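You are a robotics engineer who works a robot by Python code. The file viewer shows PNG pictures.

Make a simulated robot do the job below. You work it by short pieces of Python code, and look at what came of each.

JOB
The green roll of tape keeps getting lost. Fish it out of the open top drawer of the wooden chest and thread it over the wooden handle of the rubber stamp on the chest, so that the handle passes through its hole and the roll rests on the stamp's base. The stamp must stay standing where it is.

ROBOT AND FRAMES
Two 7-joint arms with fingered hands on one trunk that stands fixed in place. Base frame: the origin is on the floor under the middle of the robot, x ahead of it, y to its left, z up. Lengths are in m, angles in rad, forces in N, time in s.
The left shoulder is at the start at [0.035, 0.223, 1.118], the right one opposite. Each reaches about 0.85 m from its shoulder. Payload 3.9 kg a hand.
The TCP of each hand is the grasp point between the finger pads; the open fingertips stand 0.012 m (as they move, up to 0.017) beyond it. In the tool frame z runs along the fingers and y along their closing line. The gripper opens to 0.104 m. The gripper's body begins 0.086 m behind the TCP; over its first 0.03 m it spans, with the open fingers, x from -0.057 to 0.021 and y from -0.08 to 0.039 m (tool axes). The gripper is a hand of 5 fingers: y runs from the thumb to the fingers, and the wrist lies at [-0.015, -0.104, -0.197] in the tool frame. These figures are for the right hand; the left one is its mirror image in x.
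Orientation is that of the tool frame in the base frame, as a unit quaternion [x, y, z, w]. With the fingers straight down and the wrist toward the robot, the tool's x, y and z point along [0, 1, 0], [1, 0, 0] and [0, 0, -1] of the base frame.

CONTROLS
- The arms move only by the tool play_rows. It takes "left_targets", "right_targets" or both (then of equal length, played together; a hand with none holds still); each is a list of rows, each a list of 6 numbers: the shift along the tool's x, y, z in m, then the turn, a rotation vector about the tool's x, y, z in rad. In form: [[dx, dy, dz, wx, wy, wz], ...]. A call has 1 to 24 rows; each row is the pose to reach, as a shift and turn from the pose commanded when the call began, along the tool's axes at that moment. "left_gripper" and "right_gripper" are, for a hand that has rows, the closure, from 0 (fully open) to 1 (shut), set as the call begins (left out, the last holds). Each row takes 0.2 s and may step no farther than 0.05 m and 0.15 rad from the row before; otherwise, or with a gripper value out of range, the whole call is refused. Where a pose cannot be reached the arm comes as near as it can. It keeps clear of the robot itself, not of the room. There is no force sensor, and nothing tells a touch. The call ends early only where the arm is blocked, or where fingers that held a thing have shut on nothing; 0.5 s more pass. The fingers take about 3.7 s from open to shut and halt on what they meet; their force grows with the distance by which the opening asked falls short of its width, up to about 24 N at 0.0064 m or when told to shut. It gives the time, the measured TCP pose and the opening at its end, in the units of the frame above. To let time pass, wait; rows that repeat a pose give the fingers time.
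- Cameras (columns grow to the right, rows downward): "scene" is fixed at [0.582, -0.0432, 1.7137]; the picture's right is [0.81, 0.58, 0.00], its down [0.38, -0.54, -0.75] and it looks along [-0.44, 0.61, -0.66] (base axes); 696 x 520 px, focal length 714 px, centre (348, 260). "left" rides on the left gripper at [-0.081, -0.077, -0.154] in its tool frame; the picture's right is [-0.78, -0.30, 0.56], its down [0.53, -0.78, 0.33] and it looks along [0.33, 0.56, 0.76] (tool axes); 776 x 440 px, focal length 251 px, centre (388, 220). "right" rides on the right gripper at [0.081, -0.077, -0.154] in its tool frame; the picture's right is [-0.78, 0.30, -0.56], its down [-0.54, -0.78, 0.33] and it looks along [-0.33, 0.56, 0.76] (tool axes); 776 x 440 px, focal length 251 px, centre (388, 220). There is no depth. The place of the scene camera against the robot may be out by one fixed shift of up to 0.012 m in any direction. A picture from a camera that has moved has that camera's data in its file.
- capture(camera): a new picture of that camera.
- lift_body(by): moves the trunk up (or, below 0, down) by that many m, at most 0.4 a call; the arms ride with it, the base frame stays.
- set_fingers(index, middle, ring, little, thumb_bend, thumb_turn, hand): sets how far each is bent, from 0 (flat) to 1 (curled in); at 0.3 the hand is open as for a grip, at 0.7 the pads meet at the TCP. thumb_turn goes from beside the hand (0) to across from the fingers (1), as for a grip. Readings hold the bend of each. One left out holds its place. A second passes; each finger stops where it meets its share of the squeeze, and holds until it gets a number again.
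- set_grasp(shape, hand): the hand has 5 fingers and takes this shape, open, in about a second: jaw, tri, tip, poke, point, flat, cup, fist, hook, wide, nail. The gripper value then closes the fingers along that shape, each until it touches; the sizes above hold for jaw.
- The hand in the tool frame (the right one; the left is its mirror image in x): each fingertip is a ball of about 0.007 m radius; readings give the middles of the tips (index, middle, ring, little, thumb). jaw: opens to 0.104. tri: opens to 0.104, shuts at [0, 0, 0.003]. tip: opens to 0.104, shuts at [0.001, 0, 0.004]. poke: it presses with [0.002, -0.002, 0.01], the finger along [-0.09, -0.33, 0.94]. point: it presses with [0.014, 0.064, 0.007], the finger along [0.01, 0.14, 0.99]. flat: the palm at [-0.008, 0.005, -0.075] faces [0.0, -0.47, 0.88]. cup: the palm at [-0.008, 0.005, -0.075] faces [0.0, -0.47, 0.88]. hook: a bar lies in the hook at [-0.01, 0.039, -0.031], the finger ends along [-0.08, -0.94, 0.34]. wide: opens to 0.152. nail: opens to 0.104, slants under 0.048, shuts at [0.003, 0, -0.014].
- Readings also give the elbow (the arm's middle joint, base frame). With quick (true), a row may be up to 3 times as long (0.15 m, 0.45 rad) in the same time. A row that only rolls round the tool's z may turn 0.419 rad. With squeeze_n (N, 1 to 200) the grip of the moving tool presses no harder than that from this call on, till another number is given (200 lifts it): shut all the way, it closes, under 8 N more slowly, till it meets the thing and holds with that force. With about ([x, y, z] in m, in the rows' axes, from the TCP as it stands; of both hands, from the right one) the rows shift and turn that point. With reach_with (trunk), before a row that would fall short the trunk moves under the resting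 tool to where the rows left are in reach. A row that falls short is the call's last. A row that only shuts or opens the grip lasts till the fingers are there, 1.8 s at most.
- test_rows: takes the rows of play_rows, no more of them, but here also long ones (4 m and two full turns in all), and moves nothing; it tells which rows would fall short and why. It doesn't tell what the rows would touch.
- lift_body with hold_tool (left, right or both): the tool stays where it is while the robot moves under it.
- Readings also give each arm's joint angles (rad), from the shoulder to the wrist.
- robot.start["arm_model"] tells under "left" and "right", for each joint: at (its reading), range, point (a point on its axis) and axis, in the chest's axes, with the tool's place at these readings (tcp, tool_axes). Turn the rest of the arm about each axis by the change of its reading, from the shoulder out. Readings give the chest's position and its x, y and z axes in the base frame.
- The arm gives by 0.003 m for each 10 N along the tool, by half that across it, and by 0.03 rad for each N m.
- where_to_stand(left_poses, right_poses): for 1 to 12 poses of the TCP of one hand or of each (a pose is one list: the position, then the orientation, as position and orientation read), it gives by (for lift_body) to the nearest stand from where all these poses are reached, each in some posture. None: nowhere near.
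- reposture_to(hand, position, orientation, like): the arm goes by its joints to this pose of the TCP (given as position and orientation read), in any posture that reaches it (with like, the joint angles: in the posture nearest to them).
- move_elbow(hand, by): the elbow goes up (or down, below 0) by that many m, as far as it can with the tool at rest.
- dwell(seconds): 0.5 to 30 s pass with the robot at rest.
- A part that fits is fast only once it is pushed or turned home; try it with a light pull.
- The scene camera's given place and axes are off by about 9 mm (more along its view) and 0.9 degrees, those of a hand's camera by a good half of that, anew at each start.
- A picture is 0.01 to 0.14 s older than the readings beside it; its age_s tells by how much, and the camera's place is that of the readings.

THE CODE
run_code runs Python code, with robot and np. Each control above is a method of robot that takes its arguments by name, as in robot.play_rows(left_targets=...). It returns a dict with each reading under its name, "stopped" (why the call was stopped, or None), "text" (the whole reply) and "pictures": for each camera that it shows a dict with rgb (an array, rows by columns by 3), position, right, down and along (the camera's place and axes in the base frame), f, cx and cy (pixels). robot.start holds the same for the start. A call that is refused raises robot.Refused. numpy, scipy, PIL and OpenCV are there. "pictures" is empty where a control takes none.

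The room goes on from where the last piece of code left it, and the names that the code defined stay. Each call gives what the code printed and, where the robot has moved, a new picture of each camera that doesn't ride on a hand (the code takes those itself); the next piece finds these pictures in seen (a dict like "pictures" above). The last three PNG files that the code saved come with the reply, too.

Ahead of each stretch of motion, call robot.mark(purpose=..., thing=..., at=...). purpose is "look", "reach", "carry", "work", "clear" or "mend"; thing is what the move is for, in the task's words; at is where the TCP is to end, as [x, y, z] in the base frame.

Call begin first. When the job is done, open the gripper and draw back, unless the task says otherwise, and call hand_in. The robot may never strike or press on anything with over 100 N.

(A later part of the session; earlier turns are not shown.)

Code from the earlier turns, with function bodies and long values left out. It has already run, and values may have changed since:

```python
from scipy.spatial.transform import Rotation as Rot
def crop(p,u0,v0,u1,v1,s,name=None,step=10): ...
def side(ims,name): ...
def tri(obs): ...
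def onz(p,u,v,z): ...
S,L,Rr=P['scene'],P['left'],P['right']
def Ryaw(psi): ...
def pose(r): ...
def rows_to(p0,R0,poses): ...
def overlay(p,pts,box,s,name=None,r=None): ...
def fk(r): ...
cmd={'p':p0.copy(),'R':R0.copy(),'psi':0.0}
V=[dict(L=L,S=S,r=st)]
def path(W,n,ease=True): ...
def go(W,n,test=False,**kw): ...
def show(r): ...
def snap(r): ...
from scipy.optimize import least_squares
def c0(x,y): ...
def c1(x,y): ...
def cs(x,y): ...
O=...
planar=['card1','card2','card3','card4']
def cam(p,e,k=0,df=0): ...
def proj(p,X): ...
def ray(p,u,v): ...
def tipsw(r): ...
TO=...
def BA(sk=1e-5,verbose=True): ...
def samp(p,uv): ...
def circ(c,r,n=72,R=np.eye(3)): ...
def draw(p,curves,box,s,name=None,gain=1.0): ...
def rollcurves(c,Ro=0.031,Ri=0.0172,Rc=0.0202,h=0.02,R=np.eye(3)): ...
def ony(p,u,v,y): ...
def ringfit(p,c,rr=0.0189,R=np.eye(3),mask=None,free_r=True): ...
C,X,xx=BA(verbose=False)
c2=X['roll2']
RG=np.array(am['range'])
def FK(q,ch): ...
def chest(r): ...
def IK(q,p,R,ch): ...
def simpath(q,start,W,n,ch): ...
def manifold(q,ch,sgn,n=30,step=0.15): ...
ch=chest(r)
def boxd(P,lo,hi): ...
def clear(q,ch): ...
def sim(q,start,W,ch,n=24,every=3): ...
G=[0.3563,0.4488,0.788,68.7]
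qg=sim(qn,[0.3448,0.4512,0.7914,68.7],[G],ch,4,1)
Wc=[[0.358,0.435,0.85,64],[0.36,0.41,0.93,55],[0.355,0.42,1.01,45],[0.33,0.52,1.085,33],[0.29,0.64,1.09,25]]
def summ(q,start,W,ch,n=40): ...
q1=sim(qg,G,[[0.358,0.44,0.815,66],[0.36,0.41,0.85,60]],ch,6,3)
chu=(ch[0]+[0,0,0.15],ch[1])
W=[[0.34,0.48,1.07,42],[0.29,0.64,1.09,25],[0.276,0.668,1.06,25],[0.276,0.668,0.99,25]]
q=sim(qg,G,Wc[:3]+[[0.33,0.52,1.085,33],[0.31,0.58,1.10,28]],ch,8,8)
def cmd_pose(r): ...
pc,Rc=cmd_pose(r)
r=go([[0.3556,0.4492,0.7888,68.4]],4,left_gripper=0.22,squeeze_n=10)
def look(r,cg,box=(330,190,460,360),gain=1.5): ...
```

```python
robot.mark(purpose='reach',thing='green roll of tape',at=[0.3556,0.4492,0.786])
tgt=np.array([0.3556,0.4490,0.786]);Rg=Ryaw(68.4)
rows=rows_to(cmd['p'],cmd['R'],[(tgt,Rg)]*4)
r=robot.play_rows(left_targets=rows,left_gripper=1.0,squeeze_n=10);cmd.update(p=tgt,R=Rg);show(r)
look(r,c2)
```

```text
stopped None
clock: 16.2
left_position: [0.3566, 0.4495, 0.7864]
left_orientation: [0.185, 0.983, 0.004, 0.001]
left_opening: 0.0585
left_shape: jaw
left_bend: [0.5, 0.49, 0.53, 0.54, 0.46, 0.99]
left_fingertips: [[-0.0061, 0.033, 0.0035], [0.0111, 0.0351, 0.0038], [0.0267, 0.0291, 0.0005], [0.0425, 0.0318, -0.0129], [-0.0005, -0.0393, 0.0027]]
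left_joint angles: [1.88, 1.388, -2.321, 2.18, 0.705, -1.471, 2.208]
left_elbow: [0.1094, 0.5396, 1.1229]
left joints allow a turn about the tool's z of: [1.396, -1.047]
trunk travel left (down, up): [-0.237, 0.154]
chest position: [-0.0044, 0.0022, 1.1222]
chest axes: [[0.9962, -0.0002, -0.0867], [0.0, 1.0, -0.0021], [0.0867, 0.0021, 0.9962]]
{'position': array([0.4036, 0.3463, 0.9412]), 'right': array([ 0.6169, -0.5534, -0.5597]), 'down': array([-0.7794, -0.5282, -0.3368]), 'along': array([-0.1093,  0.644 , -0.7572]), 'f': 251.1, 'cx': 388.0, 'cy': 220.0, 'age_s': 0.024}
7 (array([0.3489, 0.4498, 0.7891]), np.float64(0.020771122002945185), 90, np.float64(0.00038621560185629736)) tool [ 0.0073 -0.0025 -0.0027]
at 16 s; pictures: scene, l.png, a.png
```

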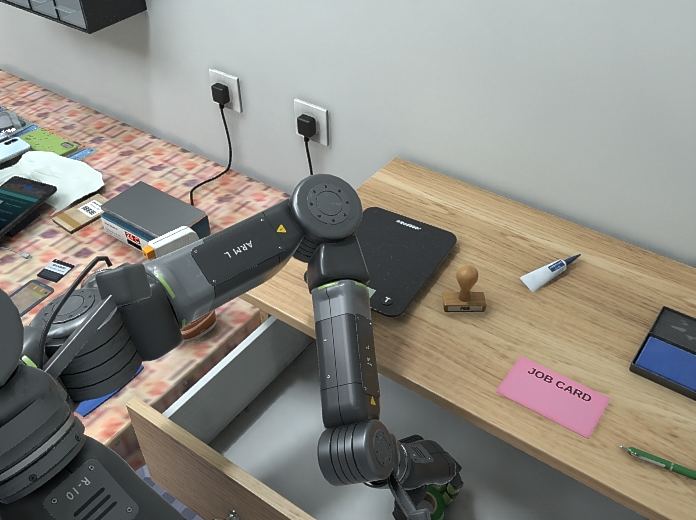

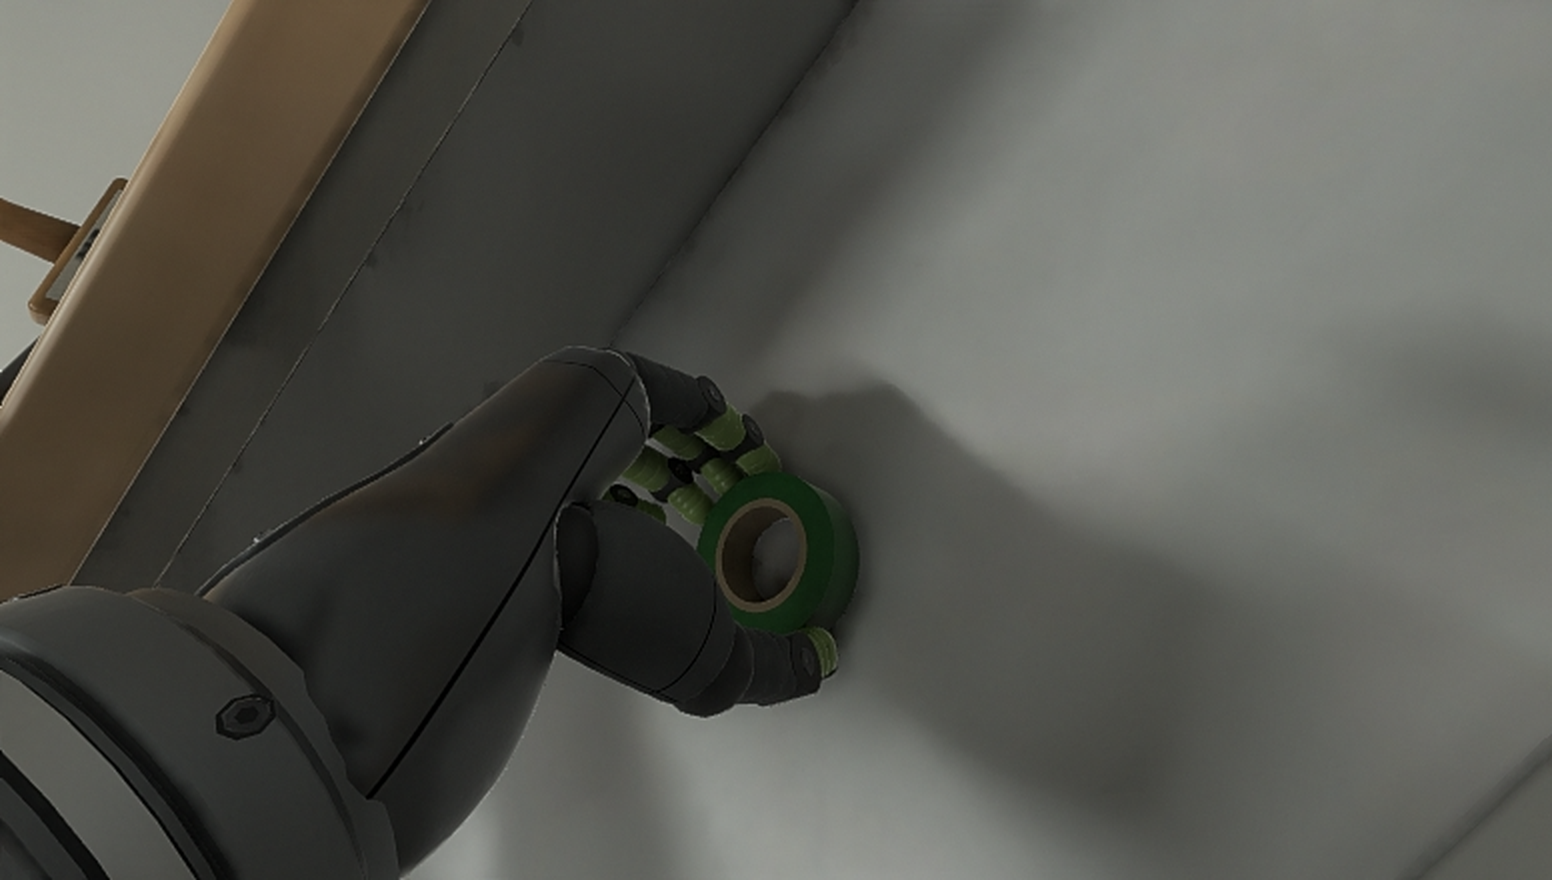

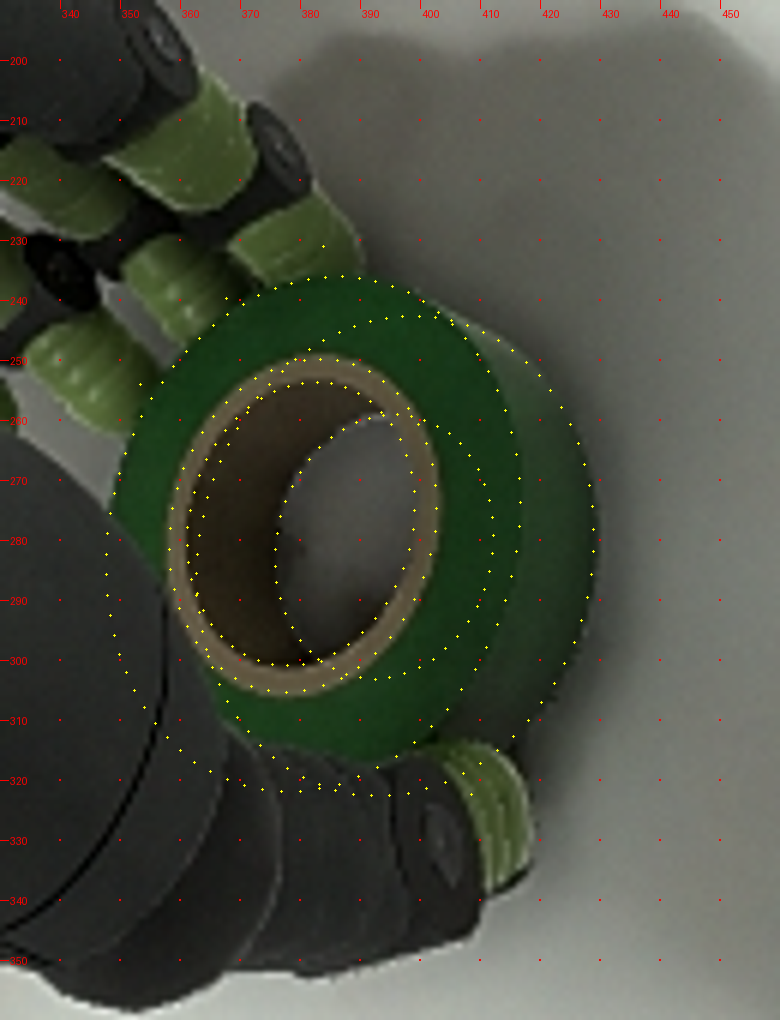

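```python
W=[[0.358,0.438,0.818,66],[0.362,0.40,0.855,60]]
q1=sim(np.array(r['left_joint angles']),[*cmd['p'],cmd['psi']],W,chest(r),6,2)
robot.mark(purpose='carry',thing='green roll of tape',at=[0.362,0.40,1.005])
r=go(W,7)
if r:
    p,R=pose(r);look(r,p+R@np.array([0.0065,-0.003,-0.004]))
```

```text
[0.357 0.443 0.808] [ 1.93  1.42 -2.3   2.22  0.73 -1.5   2.13] elb [0.1   0.544 1.124] clr 0.043 lim 0.27
[0.36  0.419 0.842] [ 2.    1.42 -2.25  2.29  0.79 -1.57  2.07] elb [0.102 0.544 1.129] clr 0.062 lim 0.22
[0.362 0.4   0.855] [ 2.02  1.39 -2.23  2.33  0.82 -1.6   2.07] elb [0.111 0.542 1.135] clr 0.070 lim 0.18

stopped None
clock: 18.0
left_position: [0.3621, 0.3998, 0.8546]
left_orientation: [0.256, 0.967, 0.004, 0.001]
left_opening: 0.0528
left_shape: jaw
left_bend: [0.51, 0.5, 0.54, 0.55, 0.49, 1.0]
left_fingertips: [[-0.006, 0.0319, 0.0035], [0.0124, 0.0341, 0.0041], [0.0265, 0.0285, 0.0007], [0.0424, 0.0291, -0.0115], [-0.0011, -0.0372, 0.0034]]
left_joint angles: [1.838, 1.393, -2.033, 2.337, 0.808, -1.646, 2.054]
left_elbow: [0.1105, 0.5428, 1.1221]
left joints allow a turn about the tool's z of: [4.712, -1.047]
trunk travel left (down, up): [-0.237, 0.154]
chest position: [-0.0043, 0.002, 1.1218]
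chest axes: [[0.9962, -0.0001, -0.0872], [0.0, 1.0, -0.002], [0.0872, 0.002, 0.9962]]
{'position': array([0.3941, 0.2918, 1.0078]), 'right': array([ 0.529 , -0.6386, -0.5588]), 'down': array([-0.8485, -0.4082, -0.3369]), 'along': array([-0.0129,  0.6524, -0.7578]), 'f': 251.1, 'cx': 388.0, 'cy': 220.0, 'age_s': 0.047}
8 (array([0.356 , 0.4012, 0.8586]), np.float64(0.019930432634983602), 90, np.float64(0.0008943034701491207)) tool [ 0.006  -0.0018 -0.004 ]
at 18 s; pictures: scene, l.png, a.png
```

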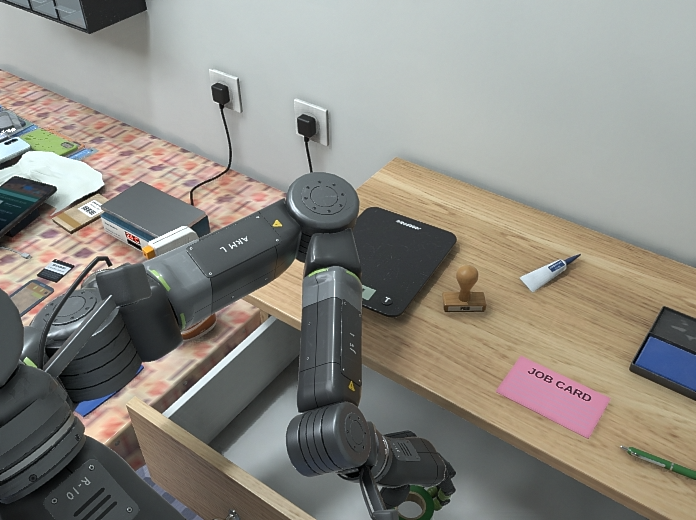

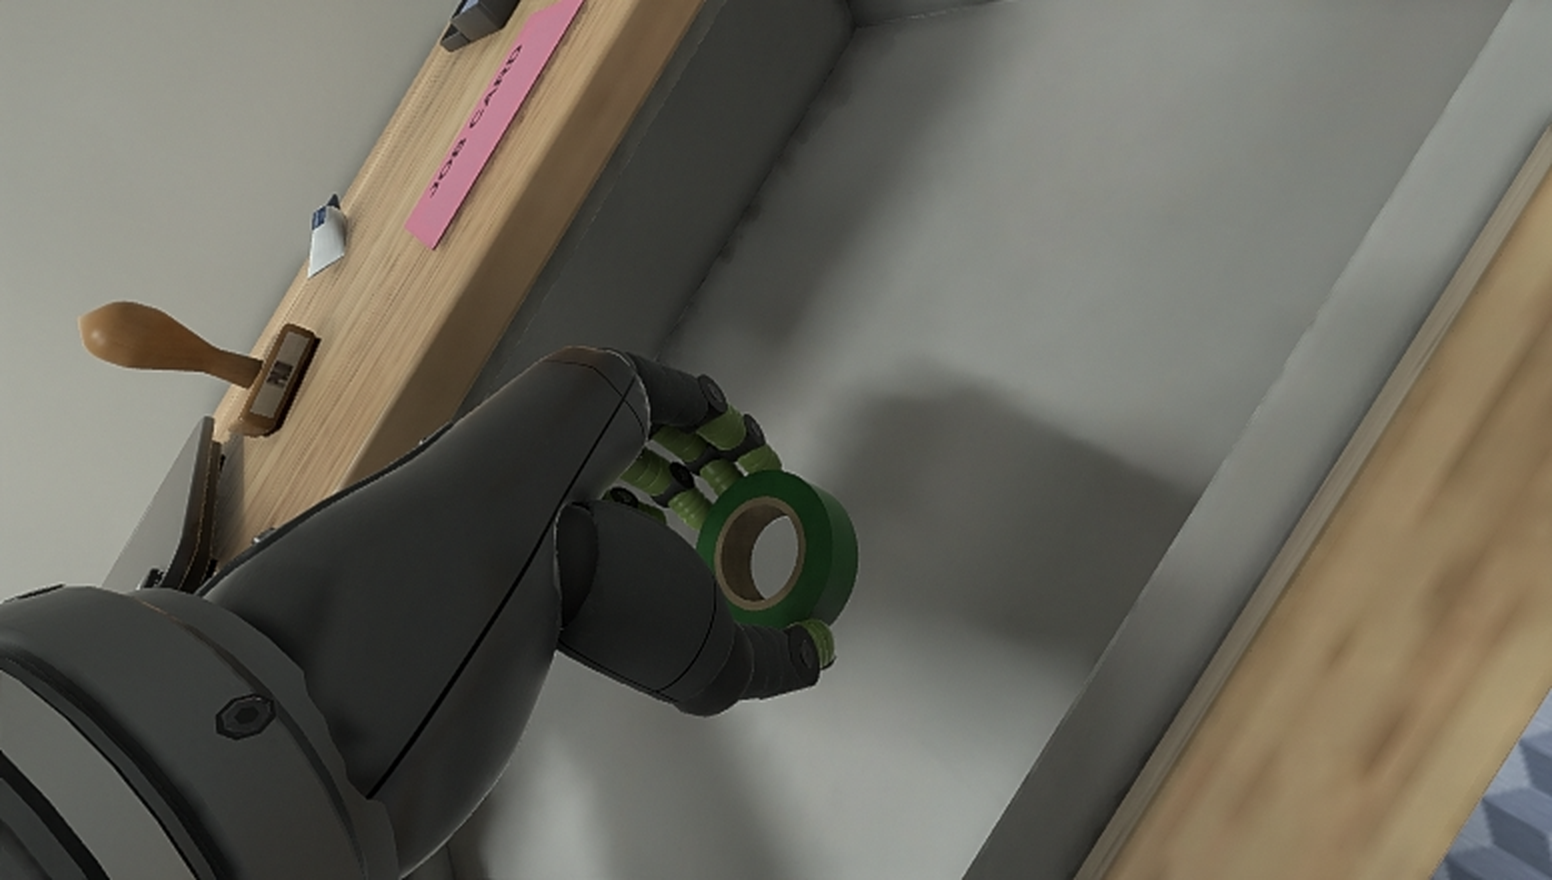

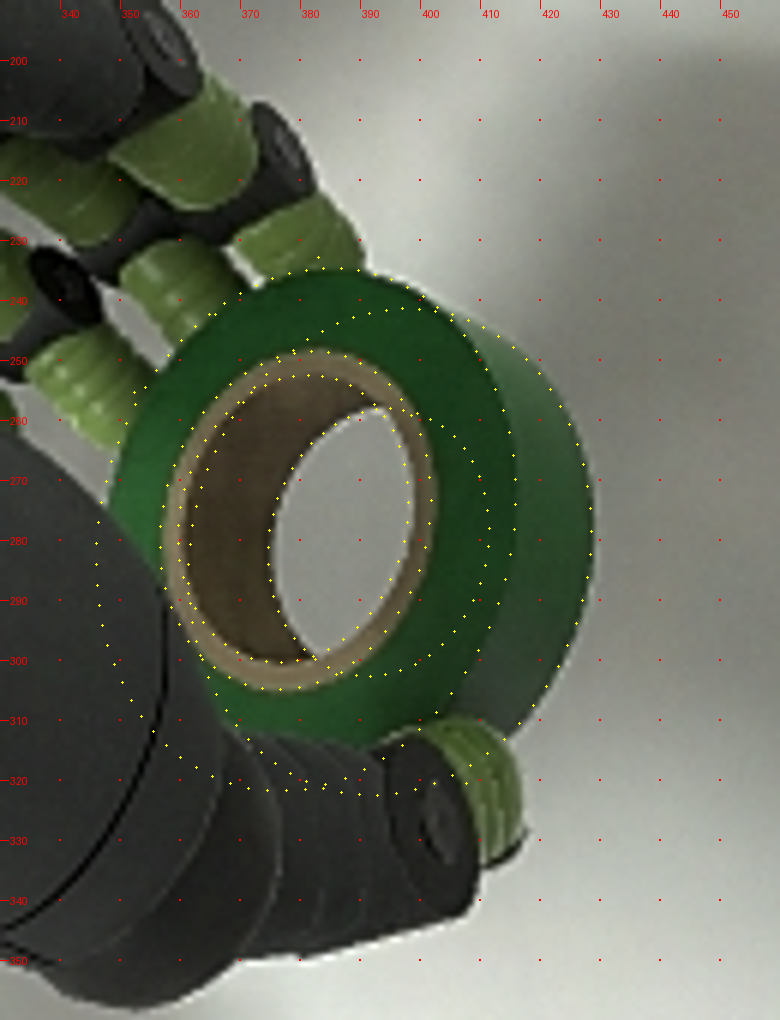

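```python
robot.mark(purpose='carry',thing='green roll of tape',at=[0.362,0.40,1.0])
r=robot.lift_body(by=0.145);show(r)
p,R=pose(r);look(r,p+R@np.array([0.0065,-0.003,-0.004]),gain=1.0)
```

```text
stopped None
clock: 20.4
left_position: [0.3641, 0.3994, 0.9979]
left_orientation: [0.256, 0.967, 0.004, 0.001]
left_opening: 0.0529
left_shape: jaw
left_bend: [0.51, 0.5, 0.55, 0.55, 0.49, 1.0]
left_fingertips: [[-0.006, 0.0319, 0.0035], [0.0105, 0.0334, 0.0038], [0.0271, 0.027, -0.0012], [0.0424, 0.0291, -0.0115], [-0.0011, -0.0372, 0.0034]]
left_joint angles: [0.953, 1.326, -1.159, 2.248, 0.73, -1.752, 1.911]
left_elbow: [0.0934, 0.5363, 1.2197]
trunk travel left (down, up): [-0.382, 0.009]
chest position: [-0.0292, 0.0026, 1.2683]
chest axes: [[1.0, 0.0, -0.0014], [0.0, 1.0, -0.0021], [0.0014, 0.0021, 1.0]]
{'position': array([0.3946, 0.2924, 1.1515]), 'right': array([ 0.5292, -0.6371, -0.5604]), 'down': array([-0.8484, -0.4091, -0.3361]), 'along': array([-0.0151,  0.6533, -0.757 ]), 'f': 251.1, 'cx': 388.0, 'cy': 220.0, 'age_s': 0.046}
9 (array([0.3562, 0.4021, 1.0019]), np.float64(0.020320163628022435), 90, np.float64(0.0007223229023234664)) tool [ 0.0082 -0.0015 -0.004 ]
at 20 s; pictures: scene, l.png, a.png
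```

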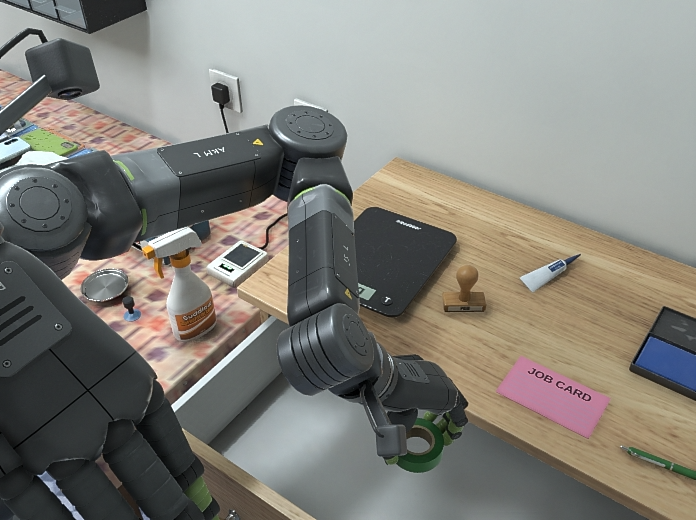

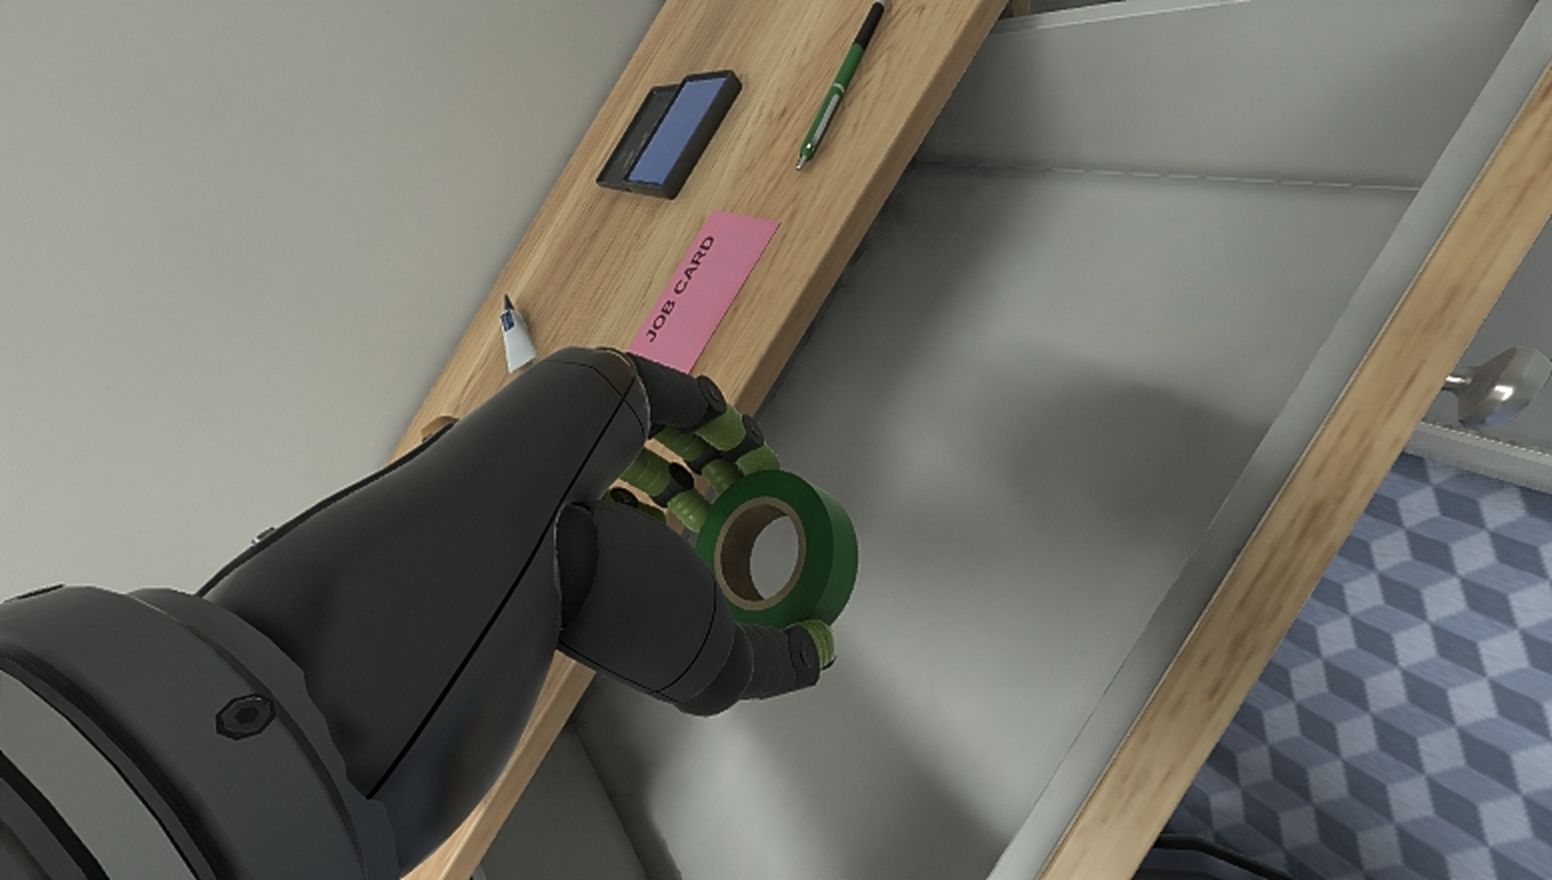

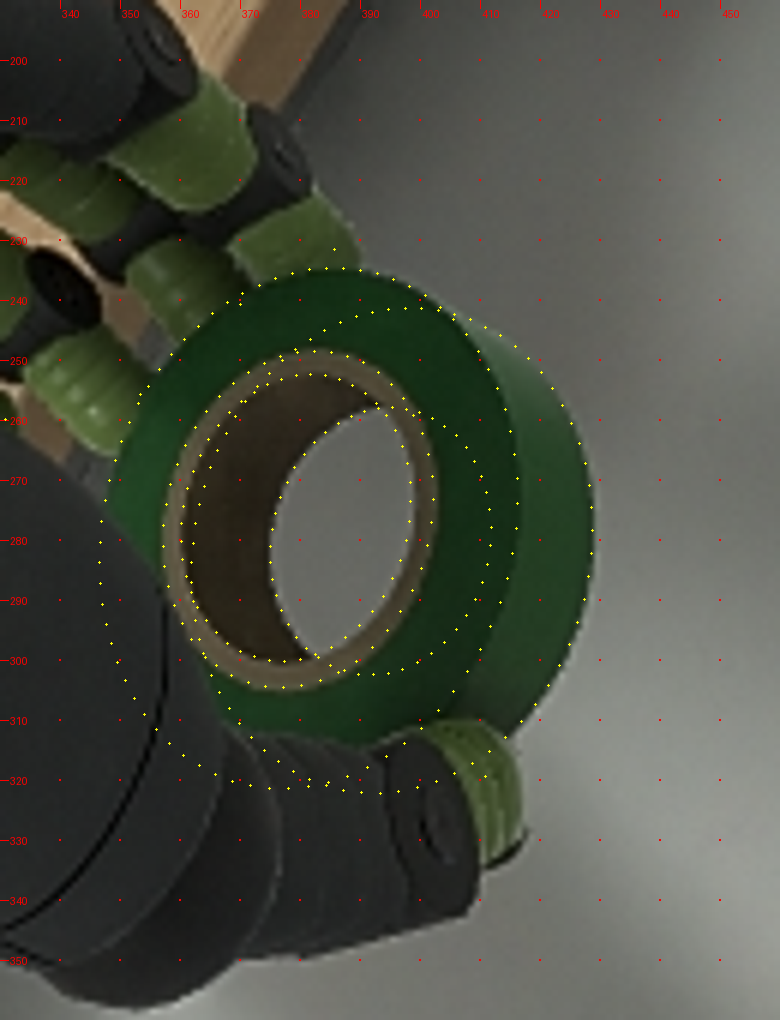

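```python
pc,Rc=cmd_pose(r);print(pc,Rot.from_matrix(Rc).as_quat());cmd.update(p=pc,R=Ryaw(60),psi=60)
ch=chest(r);qn=np.array(r['left_joint angles'])
for psi in (5,20,35):
    W=[[0.345,0.47,1.065,60+(psi-60)*.4],[0.30,0.61,1.10,psi+3],[0.276,0.668,1.07,psi],[0.276,0.668,0.99,psi]]
    q=sim(qn,[*pc,60],W,ch,16,2)
crop(V[8]['L'],30,85,230,230,7,'a.png')
crop(V[9]['L'],240,0,450,200,5,'b.png')
for v in V:
    p,R=pose(v['r']);l=v['L'];print(R.T@(l['position']-p),R.T@l['along'])
```

```text
[0.3622 0.4    0.9993] [ 0.256   0.9667  0.0017 -0.0028]
[0.36  0.409 1.011] [ 0.96  1.4  -1.14  2.26  0.76 -1.67  1.83] elb [0.076 0.543 1.233] clr 0.205 lim 0.25
[0.354 0.437 1.042] [ 0.99  1.57 -1.11  2.28  0.85 -1.48  1.59] elb [0.03  0.551 1.267] clr 0.237 lim 0.24
[0.341 0.485 1.071] [ 1.02  1.81 -1.1   2.21  1.03 -1.14  1.2 ] elb [-0.035  0.546  1.308] clr 0.266 lim 0.30
[0.32  0.553 1.093] [ 1.04  1.99 -1.15  2.    1.45 -0.81  0.47] elb [-0.084  0.53   1.335] clr 0.262 lim 0.52
[0.294 0.626 1.098] [ 1.14  2.01 -1.26  1.71  1.86 -0.82 -0.2 ] elb [-0.096  0.528  1.325] clr 0.265 lim 0.56
[0.276 0.668 1.059] [ 1.21  1.97 -1.43  1.55  2.01 -0.78 -0.49] elb [-0.092  0.532  1.311] clr 0.226 lim 0.59
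[0.276 0.668 1.011] [ 1.23  1.94 -1.58  1.53  2.05 -0.66 -0.55] elb [-0.082  0.536  1.302] clr 0.178 lim 0.63
[0.276 0.668 0.99 ] [ 1.24  1.92 -1.65  1.52  2.08 -0.6  -0.59] elb [-0.077  0.538  1.298] clr 0.157 lim 0.65

[0.36  0.409 1.012] [ 0.96  1.39 -1.14  2.26  0.76 -1.68  1.84] elb [0.077 0.542 1.233] clr 0.204 lim 0.25
[0.353 0.438 1.043] [ 1.    1.55 -1.1   2.27  0.85 -1.53  1.64] elb [0.035 0.55  1.264] clr 0.234 lim 0.24
[0.34  0.488 1.072] [ 1.02  1.78 -1.09  2.22  0.99 -1.24  1.32] elb [-0.027  0.547  1.303] clr 0.266 lim 0.30
[0.318 0.558 1.094] [ 1.04  1.97 -1.14  2.04  1.27 -0.92  0.79] elb [-0.081  0.532  1.332] clr 0.265 lim 0.47
[0.291 0.632 1.096] [ 1.09  2.03 -1.24  1.8   1.61 -0.79  0.24] elb [-0.1    0.525  1.334] clr 0.263 lim 0.54
[0.276 0.668 1.057] [ 1.13  2.01 -1.4   1.67  1.73 -0.68  0.  ] elb [-0.097  0.528  1.324] clr 0.224 lim 0.56
[0.276 0.668 1.01 ] [ 1.12  1.97 -1.52  1.65  1.72 -0.54  0.01] elb [-0.086  0.533  1.317] clr 0.177 lim 0.60
[0.276 0.668 0.99 ] [ 1.11  1.94 -1.57  1.63  1.71 -0.48  0.01] elb [-0.079  0.535  1.314] clr 0.157 lim 0.62

[0.36  0.41  1.012] [ 0.97  1.39 -1.14  2.26  0.77 -1.7   1.85] elb [0.079 0.542 1.232] clr 0.203 lim 0.26
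[0.353 0.439 1.044] [ 1.    1.53 -1.1   2.27  0.85 -1.58  1.69] elb [0.041 0.55  1.26 ] clr 0.231 lim 0.25
[0.339 0.49  1.073] [ 1.03  1.74 -1.08  2.22  0.97 -1.36  1.43] elb [-0.016  0.549  1.296] clr 0.264 lim 0.30
[0.317 0.562 1.095] [ 1.05  1.93 -1.12  2.07  1.15 -1.08  1.07] elb [-0.071  0.536  1.326] clr 0.269 lim 0.44
[0.29  0.636 1.095] [ 1.07  2.02 -1.21  1.86  1.36 -0.87  0.67] elb [-0.097  0.526  1.336] clr 0.262 lim 0.54
[0.276 0.668 1.055] [ 1.07  2.02 -1.36  1.76  1.41 -0.71  0.54] elb [-0.095  0.527  1.332] clr 0.222 lim 0.55
[0.276 0.668 1.009] [ 1.05  1.97 -1.48  1.74  1.31 -0.58  0.63] elb [-0.083  0.533  1.325] clr 0.177 lim 0.60
[0.276 0.668 0.99 ] [ 1.05  1.95 -1.52  1.73  1.26 -0.53  0.68] elb [-0.077  0.535  1.32 ] clr 0.157 lim 0.62

[-0.0817 -0.0771 -0.1529] [0.3346 0.5547 0.7618]
[-0.0811 -0.0764 -0.1528] [0.333  0.5578 0.7603]
[-0.0824 -0.0776 -0.1536] [0.3363 0.555  0.761 ]
[-0.0826 -0.0761 -0.1524] [0.3353 0.555  0.7611]
[-0.0816 -0.077  -0.1524] [0.3328 0.556  0.7616]
[-0.0827 -0.0752 -0.1548] [0.3365 0.5554 0.7605]
[-0.081  -0.0762 -0.1549] [0.3361 0.555  0.7609]
[-0.0814 -0.0778 -0.1554] [0.3363 0.554  0.7616]
[-0.0812 -0.0768 -0.1538] [0.3339 0.5543 0.7624]
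[-0.0794 -0.0766 -0.1542] [0.3363 0.554  0.7616]
at 20 s; pictures: scene, a.png, b.png
```

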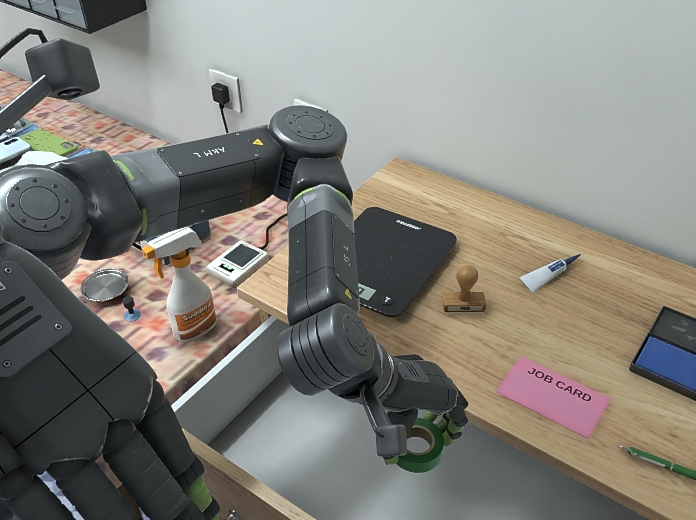

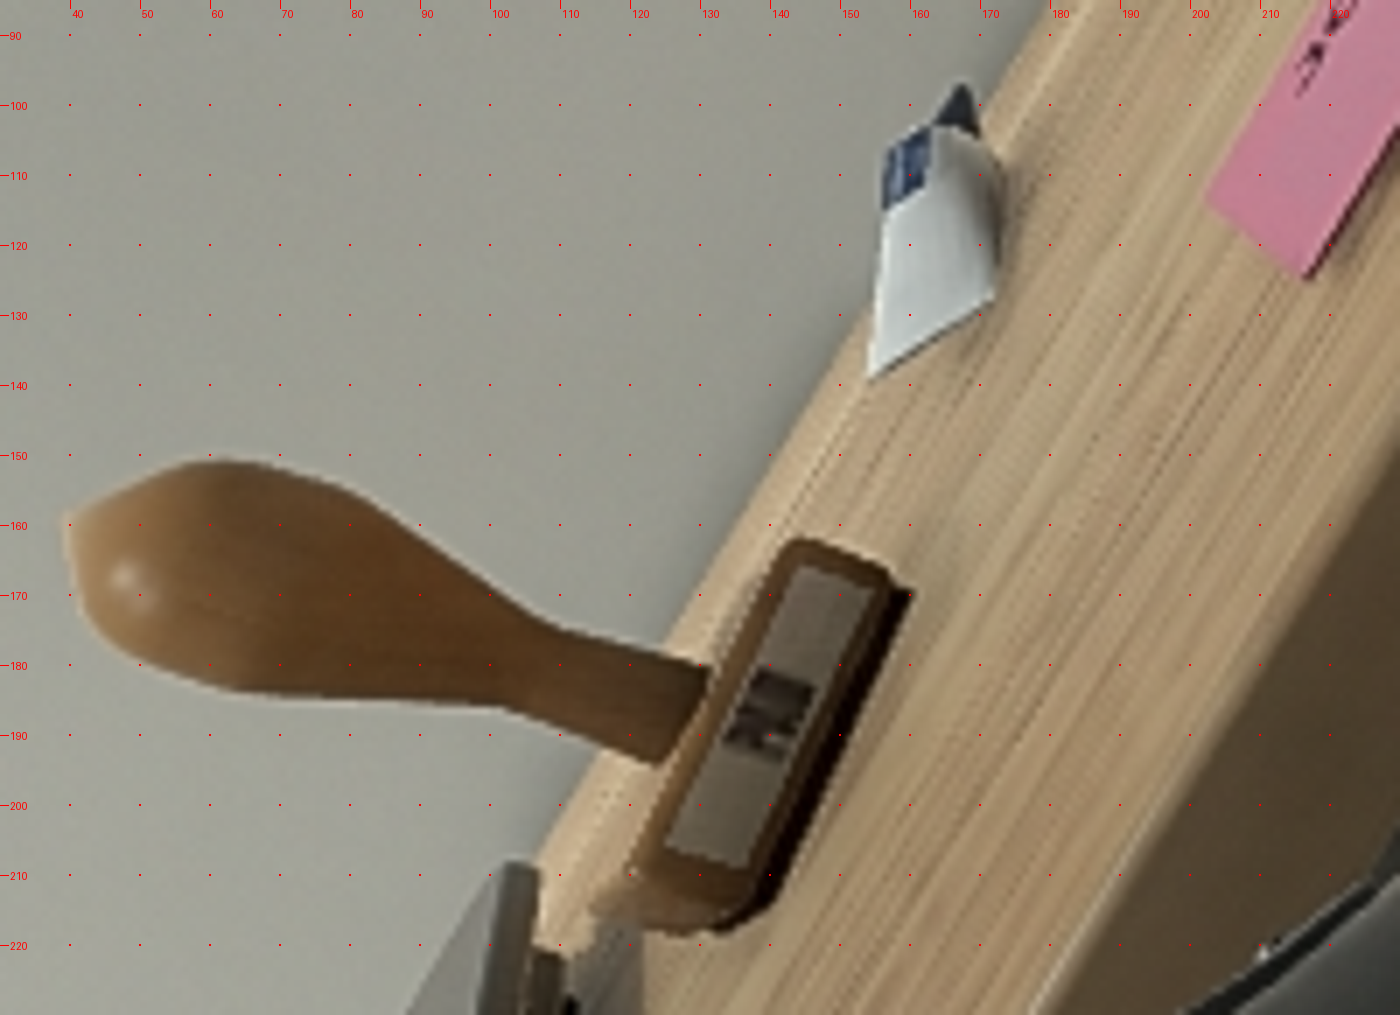

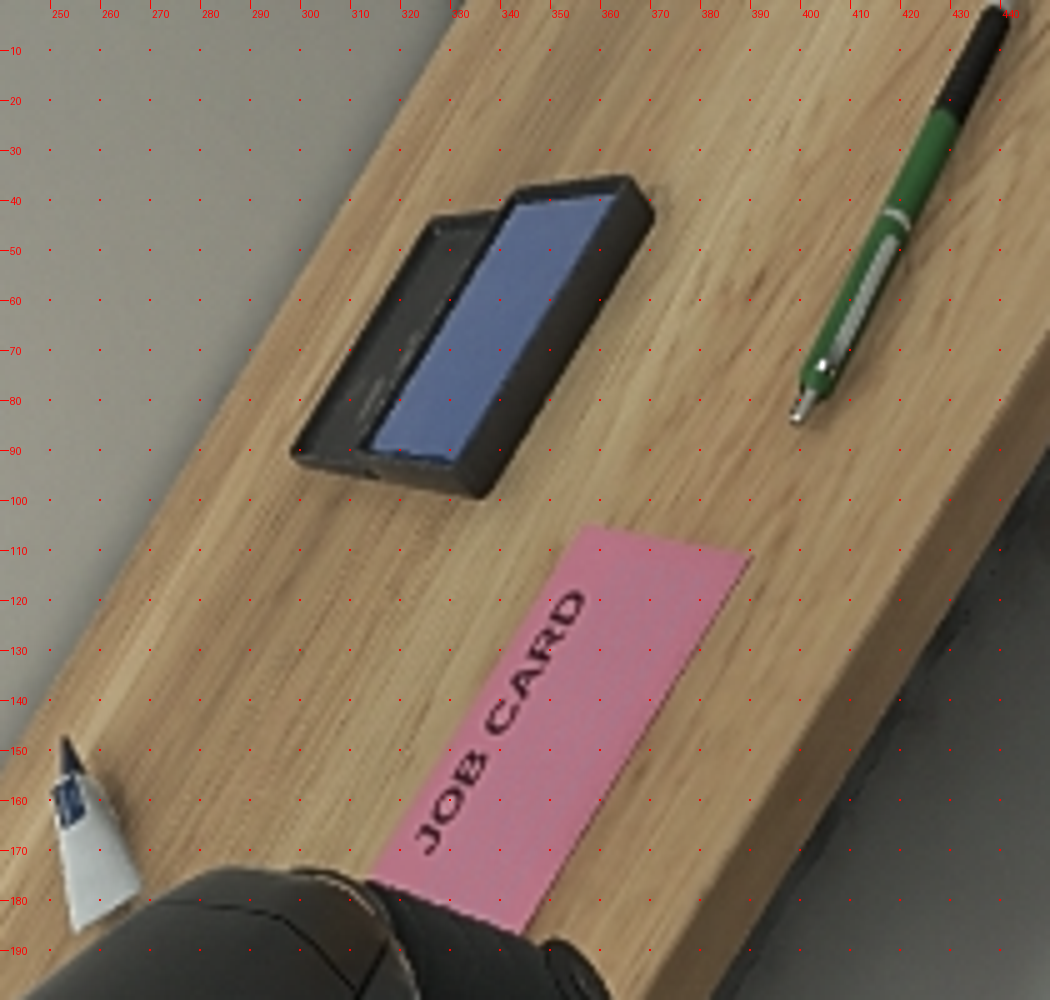

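```python
print('cabinet',ony(C['S'],147,10,0.97))
def c8(x,y): return (30+x/7,85+y/7)
def c9(x,y): return (240+x/5,y/5)
O['card1'][8]=c8(1203,201);O['card4'][8]=c8(1304,280);O['gtip'][8]=c8(964,83);O['g1'][8]=c8(866,381);O['g2'][8]=c8(996,293)
O['lab1'][8]=(*c8(663,848),0.5);O['lab2'][8]=(*c8(799,564),0.5)
O['card2'][9]=c9(586,521);O['card3'][9]=c9(753,554);O['gtip'][9]=c9(63,736);O['g1'][9]=c9(76,936);O['g2'][9]=c9(141,889)
O['penend'][9]=c9(794,424);O['penring'][9]=c9(896,217);O['pad'][9]=c9(514,202)
nL=V[0]['L'];
# fuse the two noisy readings of each hand pose
cp_t=np.mean([pose(v['r'])[1].T@(v['L']['position']-pose(v['r'])[0]) for v in V],0)
cR_t=Rot.from_matrix([pose(v['r'])[1].T@np.array([v['L']['right'],v['L']['down'],v['L']['along']]).T for v in V]).mean().as_matrix()
def fuse(v):
    if v.get('fused'):return
    p,R=pose(v['r']);l=dict(v['L']);Rl=np.array([l['right'],l['down'],l['along']]).T
    Rm=Rot.from_matrix([Rl,R@cR_t]).mean().as_matrix()
    l.update(position=(l['position']+p+R@cp_t)/2,right=Rm[:,0],down=Rm[:,1],along=Rm[:,2]);v['L']=l;v['fused']=True
    v['R']=Rm@cR_t.T;v['p']=l['position']-v['R']@cp_t
for v in V:fuse(v)
def BA(sk=1e-5,verbose=True):
    names=list(O);nv=len(V)
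    X0=np.array([tri([(S if k=='S' else V[k]['L'],*uv[:2]) for k,uv in O[n].items()])[0] for n in names])
    def un(x):
        C={'S':cam(S,x[:6],x[12])}
        for i in range(nv): C[i]=cam(V[i]['L'],x[6:12]+x[14+6*i:20+6*i],x[13])
        return C,dict(zip(names,x[14+6*nv:].reshape(-1,3)))
    tw=[tipsw(V[i]['r'])[j] for k,i,j,uv,s in TO]
    def res(x):
        C,X=un(x)
        o=[x[:3]/0.009,x[3:6]/0.008,x[6:9]/0.005,x[9:12]/0.003,x[12:14]/sk,x[14:14+6*nv]/np.tile([.001]*3+[.0005]*3,nv)]
        for n in names:
            for k,uv in O[n].items(): o.append((proj(C[k],X[n])-uv[:2])/(uv[2] if len(uv)>2 else 0.35))
        z=np.array([X[n][2] for n in planar]);o.append((z-z.mean())/0.0002)
        o.append([(X['roll'][2]-X['roll2'][2])/0.0002])
        for (k,i,j,uv,s),t in zip(TO,tw):o.append((proj(C[k],t)-uv)/s)
        return np.concatenate(o)
    s=least_squares(res,np.r_[np.zeros(14+6*nv),X0.ravel()],x_scale=0.001)
    C,X=un(s.x);sd=np.sqrt(np.diag(np.linalg.inv(s.jac.T@s.jac)))
    print('cost',s.cost,'\nS',s.x[:6],'\nL',s.x[6:12],sd[6:12],'k',s.x[12:14],sd[12:14])
    if verbose:
        for i,n in enumerate(names): print(n,X[n],sd[14+6*nv+3*i:][:3],{k:np.round(proj(C[k],X[n])-uv[:2],1).tolist() for k,uv in O[n].items()})
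    return C,X,s.x
for k in (4,5,6): 
    ck=cam(V[k]['L'],xx[6:12]);O['roll2'][k]=(*proj(ck,ringfit(ck,c2)[0]),0.15)
C,X,xx=BA()
rt=np.array([0.0062,-0.002,-0.004])
tg=X['knob']-Ryaw(20)@rt;print(tg)
robot.mark(purpose='carry',thing='green roll of tape',at=[float(tg[0]),float(tg[1]),0.986])
r=go([[0.345,0.47,1.075,45],[0.305,0.595,1.13,27],[tg[0],tg[1],1.135,20]],14)
if r: snap(r);fuse(V[-1])
```

```text
cabinet [-0.7035  0.97    1.0797]
cost 24.828658331982727 
S [ 0.008  -0.0092  0.0046  0.0045  0.0088  0.0131] 
L [ 0.0029  0.0036  0.0061  0.0007 -0.0021  0.002 ] [0.0025 0.0019 0.0025 0.0009 0.0009 0.0013] k [-0.  0.] [0. 0.]
card1 [0.3868 0.6306 0.9541] [0.0009 0.0011 0.0015] {'S': [-0.0, 0.2], 0: [-0.1, 0.1], 8: [-0.2, -0.1]}
card2 [0.514  0.6296 0.9543] [0.0009 0.0012 0.0015] {'S': [0.2, 0.1], 0: [-0.1, 0.3], 1: [0.6, -0.2], 9: [-0.4, 0.4]}
card3 [0.5139 0.5537 0.9542] [0.0008 0.0011 0.0015] {'S': [-0.3, 0.2], 0: [-0.5, -0.1], 1: [-0.1, -0.0], 9: [0.0, -0.0]}
card4 [0.3872 0.5534 0.9542] [0.0008 0.001  0.0014] {'S': [-0.3, -0.1], 0: [0.0, 0.2], 8: [0.2, -0.2]}
gtip [0.3749 0.8698 0.9642] [0.0015 0.002  0.0018] {'S': [0.2, -0.0], 0: [0.0, -0.1], 1: [-0.1, 0.1], 8: [-0.2, 0.2], 9: [0.2, -0.0]}
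g1 [0.3192 0.766  0.9618] [0.0012 0.0015 0.0016] {'S': [-0.1, 0.0], 0: [0.1, -0.1], 8: [0.2, 0.2], 9: [-0.4, -0.4]}
g2 [0.3469 0.7564 0.9538] [0.0012 0.0015 0.0016] {'S': [-0.2, 0.0], 0: [-0.2, 0.1], 8: [-0.2, 0.2], 9: [0.5, -0.6]}
penend [0.5497 0.564  0.9564] [0.0009 0.0012 0.0016] {'S': [0.0, -0.1], 0: [0.1, -0.1], 1: [-0.2, 0.1], 9: [0.3, 0.0]}
penring [0.6091 0.57   0.959 ] [0.001  0.0013 0.0016] {'S': [0.2, -0.1], 0: [0.5, -0.2], 1: [0.0, 0.1], 9: [-0.1, 0.0]}
penblk [0.6749 0.5801 0.9577] [0.002  0.0019 0.0021] {0: [-0.0, -0.0], 1: [-0.0, 0.0]}
pad [0.6202 0.7585 0.9659] [0.0017 0.0024 0.002 ] {0: [-0.0, -0.1], 1: [-0.1, -0.2], 9: [0.0, 0.2]}
roll [0.2593 0.4887 0.7895] [0.0008 0.001  0.0016] {'S': [0.0, -0.0], 0: [0.0, 0.0], 1: [0.0, 0.0], 2: [0.0, -0.0]}
knob [0.2743 0.6725 1.013 ] [0.001  0.0015 0.0019] {'S': [-0.0, 0.0], 0: [-0.1, -0.0]}
lab1 [0.2628 0.646  0.9659] [0.0011 0.0017 0.0015] {'S': [0.4, 0.2], 2: [-0.5, 0.3], 8: [0.2, -0.1]}
lab2 [0.3033 0.6755 0.9661] [0.0011 0.0018 0.0015] {'S': [-0.3, -0.1], 2: [-0.3, 0.0], 8: [0.3, -0.2]}
roll2 [0.3516 0.4502 0.7895] [0.0007 0.0009 0.0016] {'S': [0.0, -0.0], 3: [0.0, -0.0], 4: [0.0, 0.0], 5: [-0.0, 0.0], 6: [0.0, 0.0]}
[0.2783 0.6673 1.009 ]
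stopped None
clock: 23.5
left_position: [0.2782, 0.6661, 1.137]
left_orientation: [0.571, 0.821, 0.002, -0.004]
left_opening: 0.0529
left_shape: jaw
left_bend: [0.51, 0.5, 0.55, 0.55, 0.49, 1.0]
left_fingertips: [[-0.006, 0.0319, 0.0035], [0.0105, 0.0334, 0.0038], [0.0271, 0.027, -0.0012], [0.0424, 0.0291, -0.0115], [-0.0011, -0.0372, 0.0034]]
left_joint angles: [1.176, 2.03, -1.171, 1.674, 1.707, -0.948, 0.044]
left_elbow: [-0.1066, 0.5258, 1.3267]
left joints allow a turn about the tool's z of: [1.571, -1.745]
trunk travel left (down, up): [-0.382, 0.009]
chest position: [-0.0303, 0.0039, 1.268]
chest axes: [[1.0, 0.0, -0.0002], [0.0, 1.0, -0.0029], [0.0002, 0.0029, 1.0]]
{'position': array([0.2328, 0.5619, 1.2879]), 'right': array([-0.0096, -0.8257, -0.564 ]), 'down': array([-0.9143,  0.2355, -0.3293]), 'along': array([ 0.4048,  0.5126, -0.7573]), 'f': 251.1, 'cx': 388.0, 'cy': 220.0, 'age_s': 0.034}
at 24 s; pictures: scene, l.png
```

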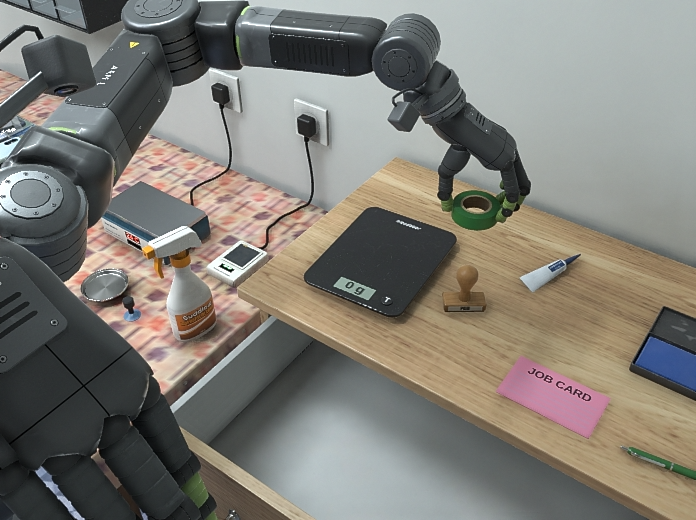

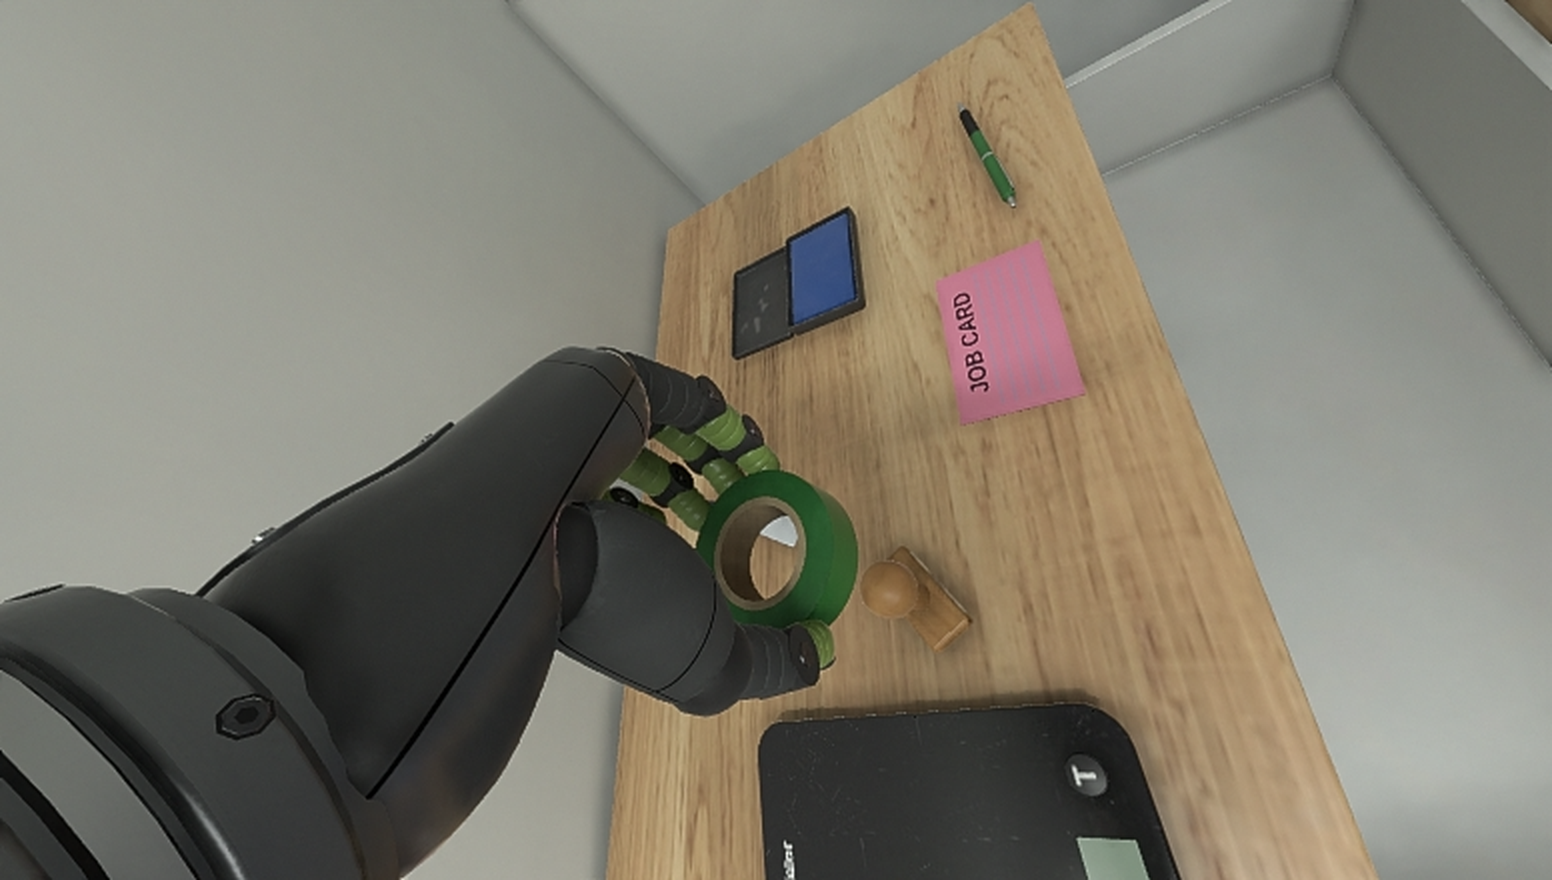

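```python
kb=X['knob']
def rz(p,u,v,a=kb):
    o,d=ray(p,u,v);t=((a-o)[:2]@d[:2])/(d[:2]@d[:2]);Q=o+t*d
    return float(np.cross(np.r_[d[:2],0]/np.linalg.norm(d[:2]),Q-a)[2]),Q[2]
for xy in [(62,515),(120,487),(170,466),(230,458),(290,470),(350,490),(450,558),(550,625),(712,666),(655,766),(505,708),(380,700),(240,692),(180,677),(120,650),(80,603)]:
    print(np.array(rz(C[8],*c8(*xy))))
C[10]=cam(V[10]['L'],xx[6:12]);S10=cam(V[10]['S'],xx[:6])
rw=V[10]['p']+V[10]['R']@rt
side([draw(C[10],rollcurves(rw,Ro=0.0311,h=0.019)+[circ(kb,0.015)],(340,225,495,335),7),draw(S10,rollcurves(rw,Ro=0.0311,h=0.019)+[circ(kb,0.015)],(435,180,520,320),7)],'a.png')
crop(V[10]['L'],360,40,560,220,6,'b.png')
```

```text
[0.0001 1.0295]
[-0.0058  1.0268]
[-0.0105  1.0242]
[-0.0141  1.0202]
[-0.0153  1.0153]
[-0.0155  1.0097]
[-0.0112  0.9984]
[-0.0067  0.9863]
[-0.0087  0.9688]
[0.0087 0.969 ]
[0.007  0.9861]
[0.0111 0.9972]
[0.0155 1.0088]
[0.0158 1.014 ]
[0.0146 1.0195]
[0.0102 1.0244]
at 24 s; pictures: a.png, b.png
```

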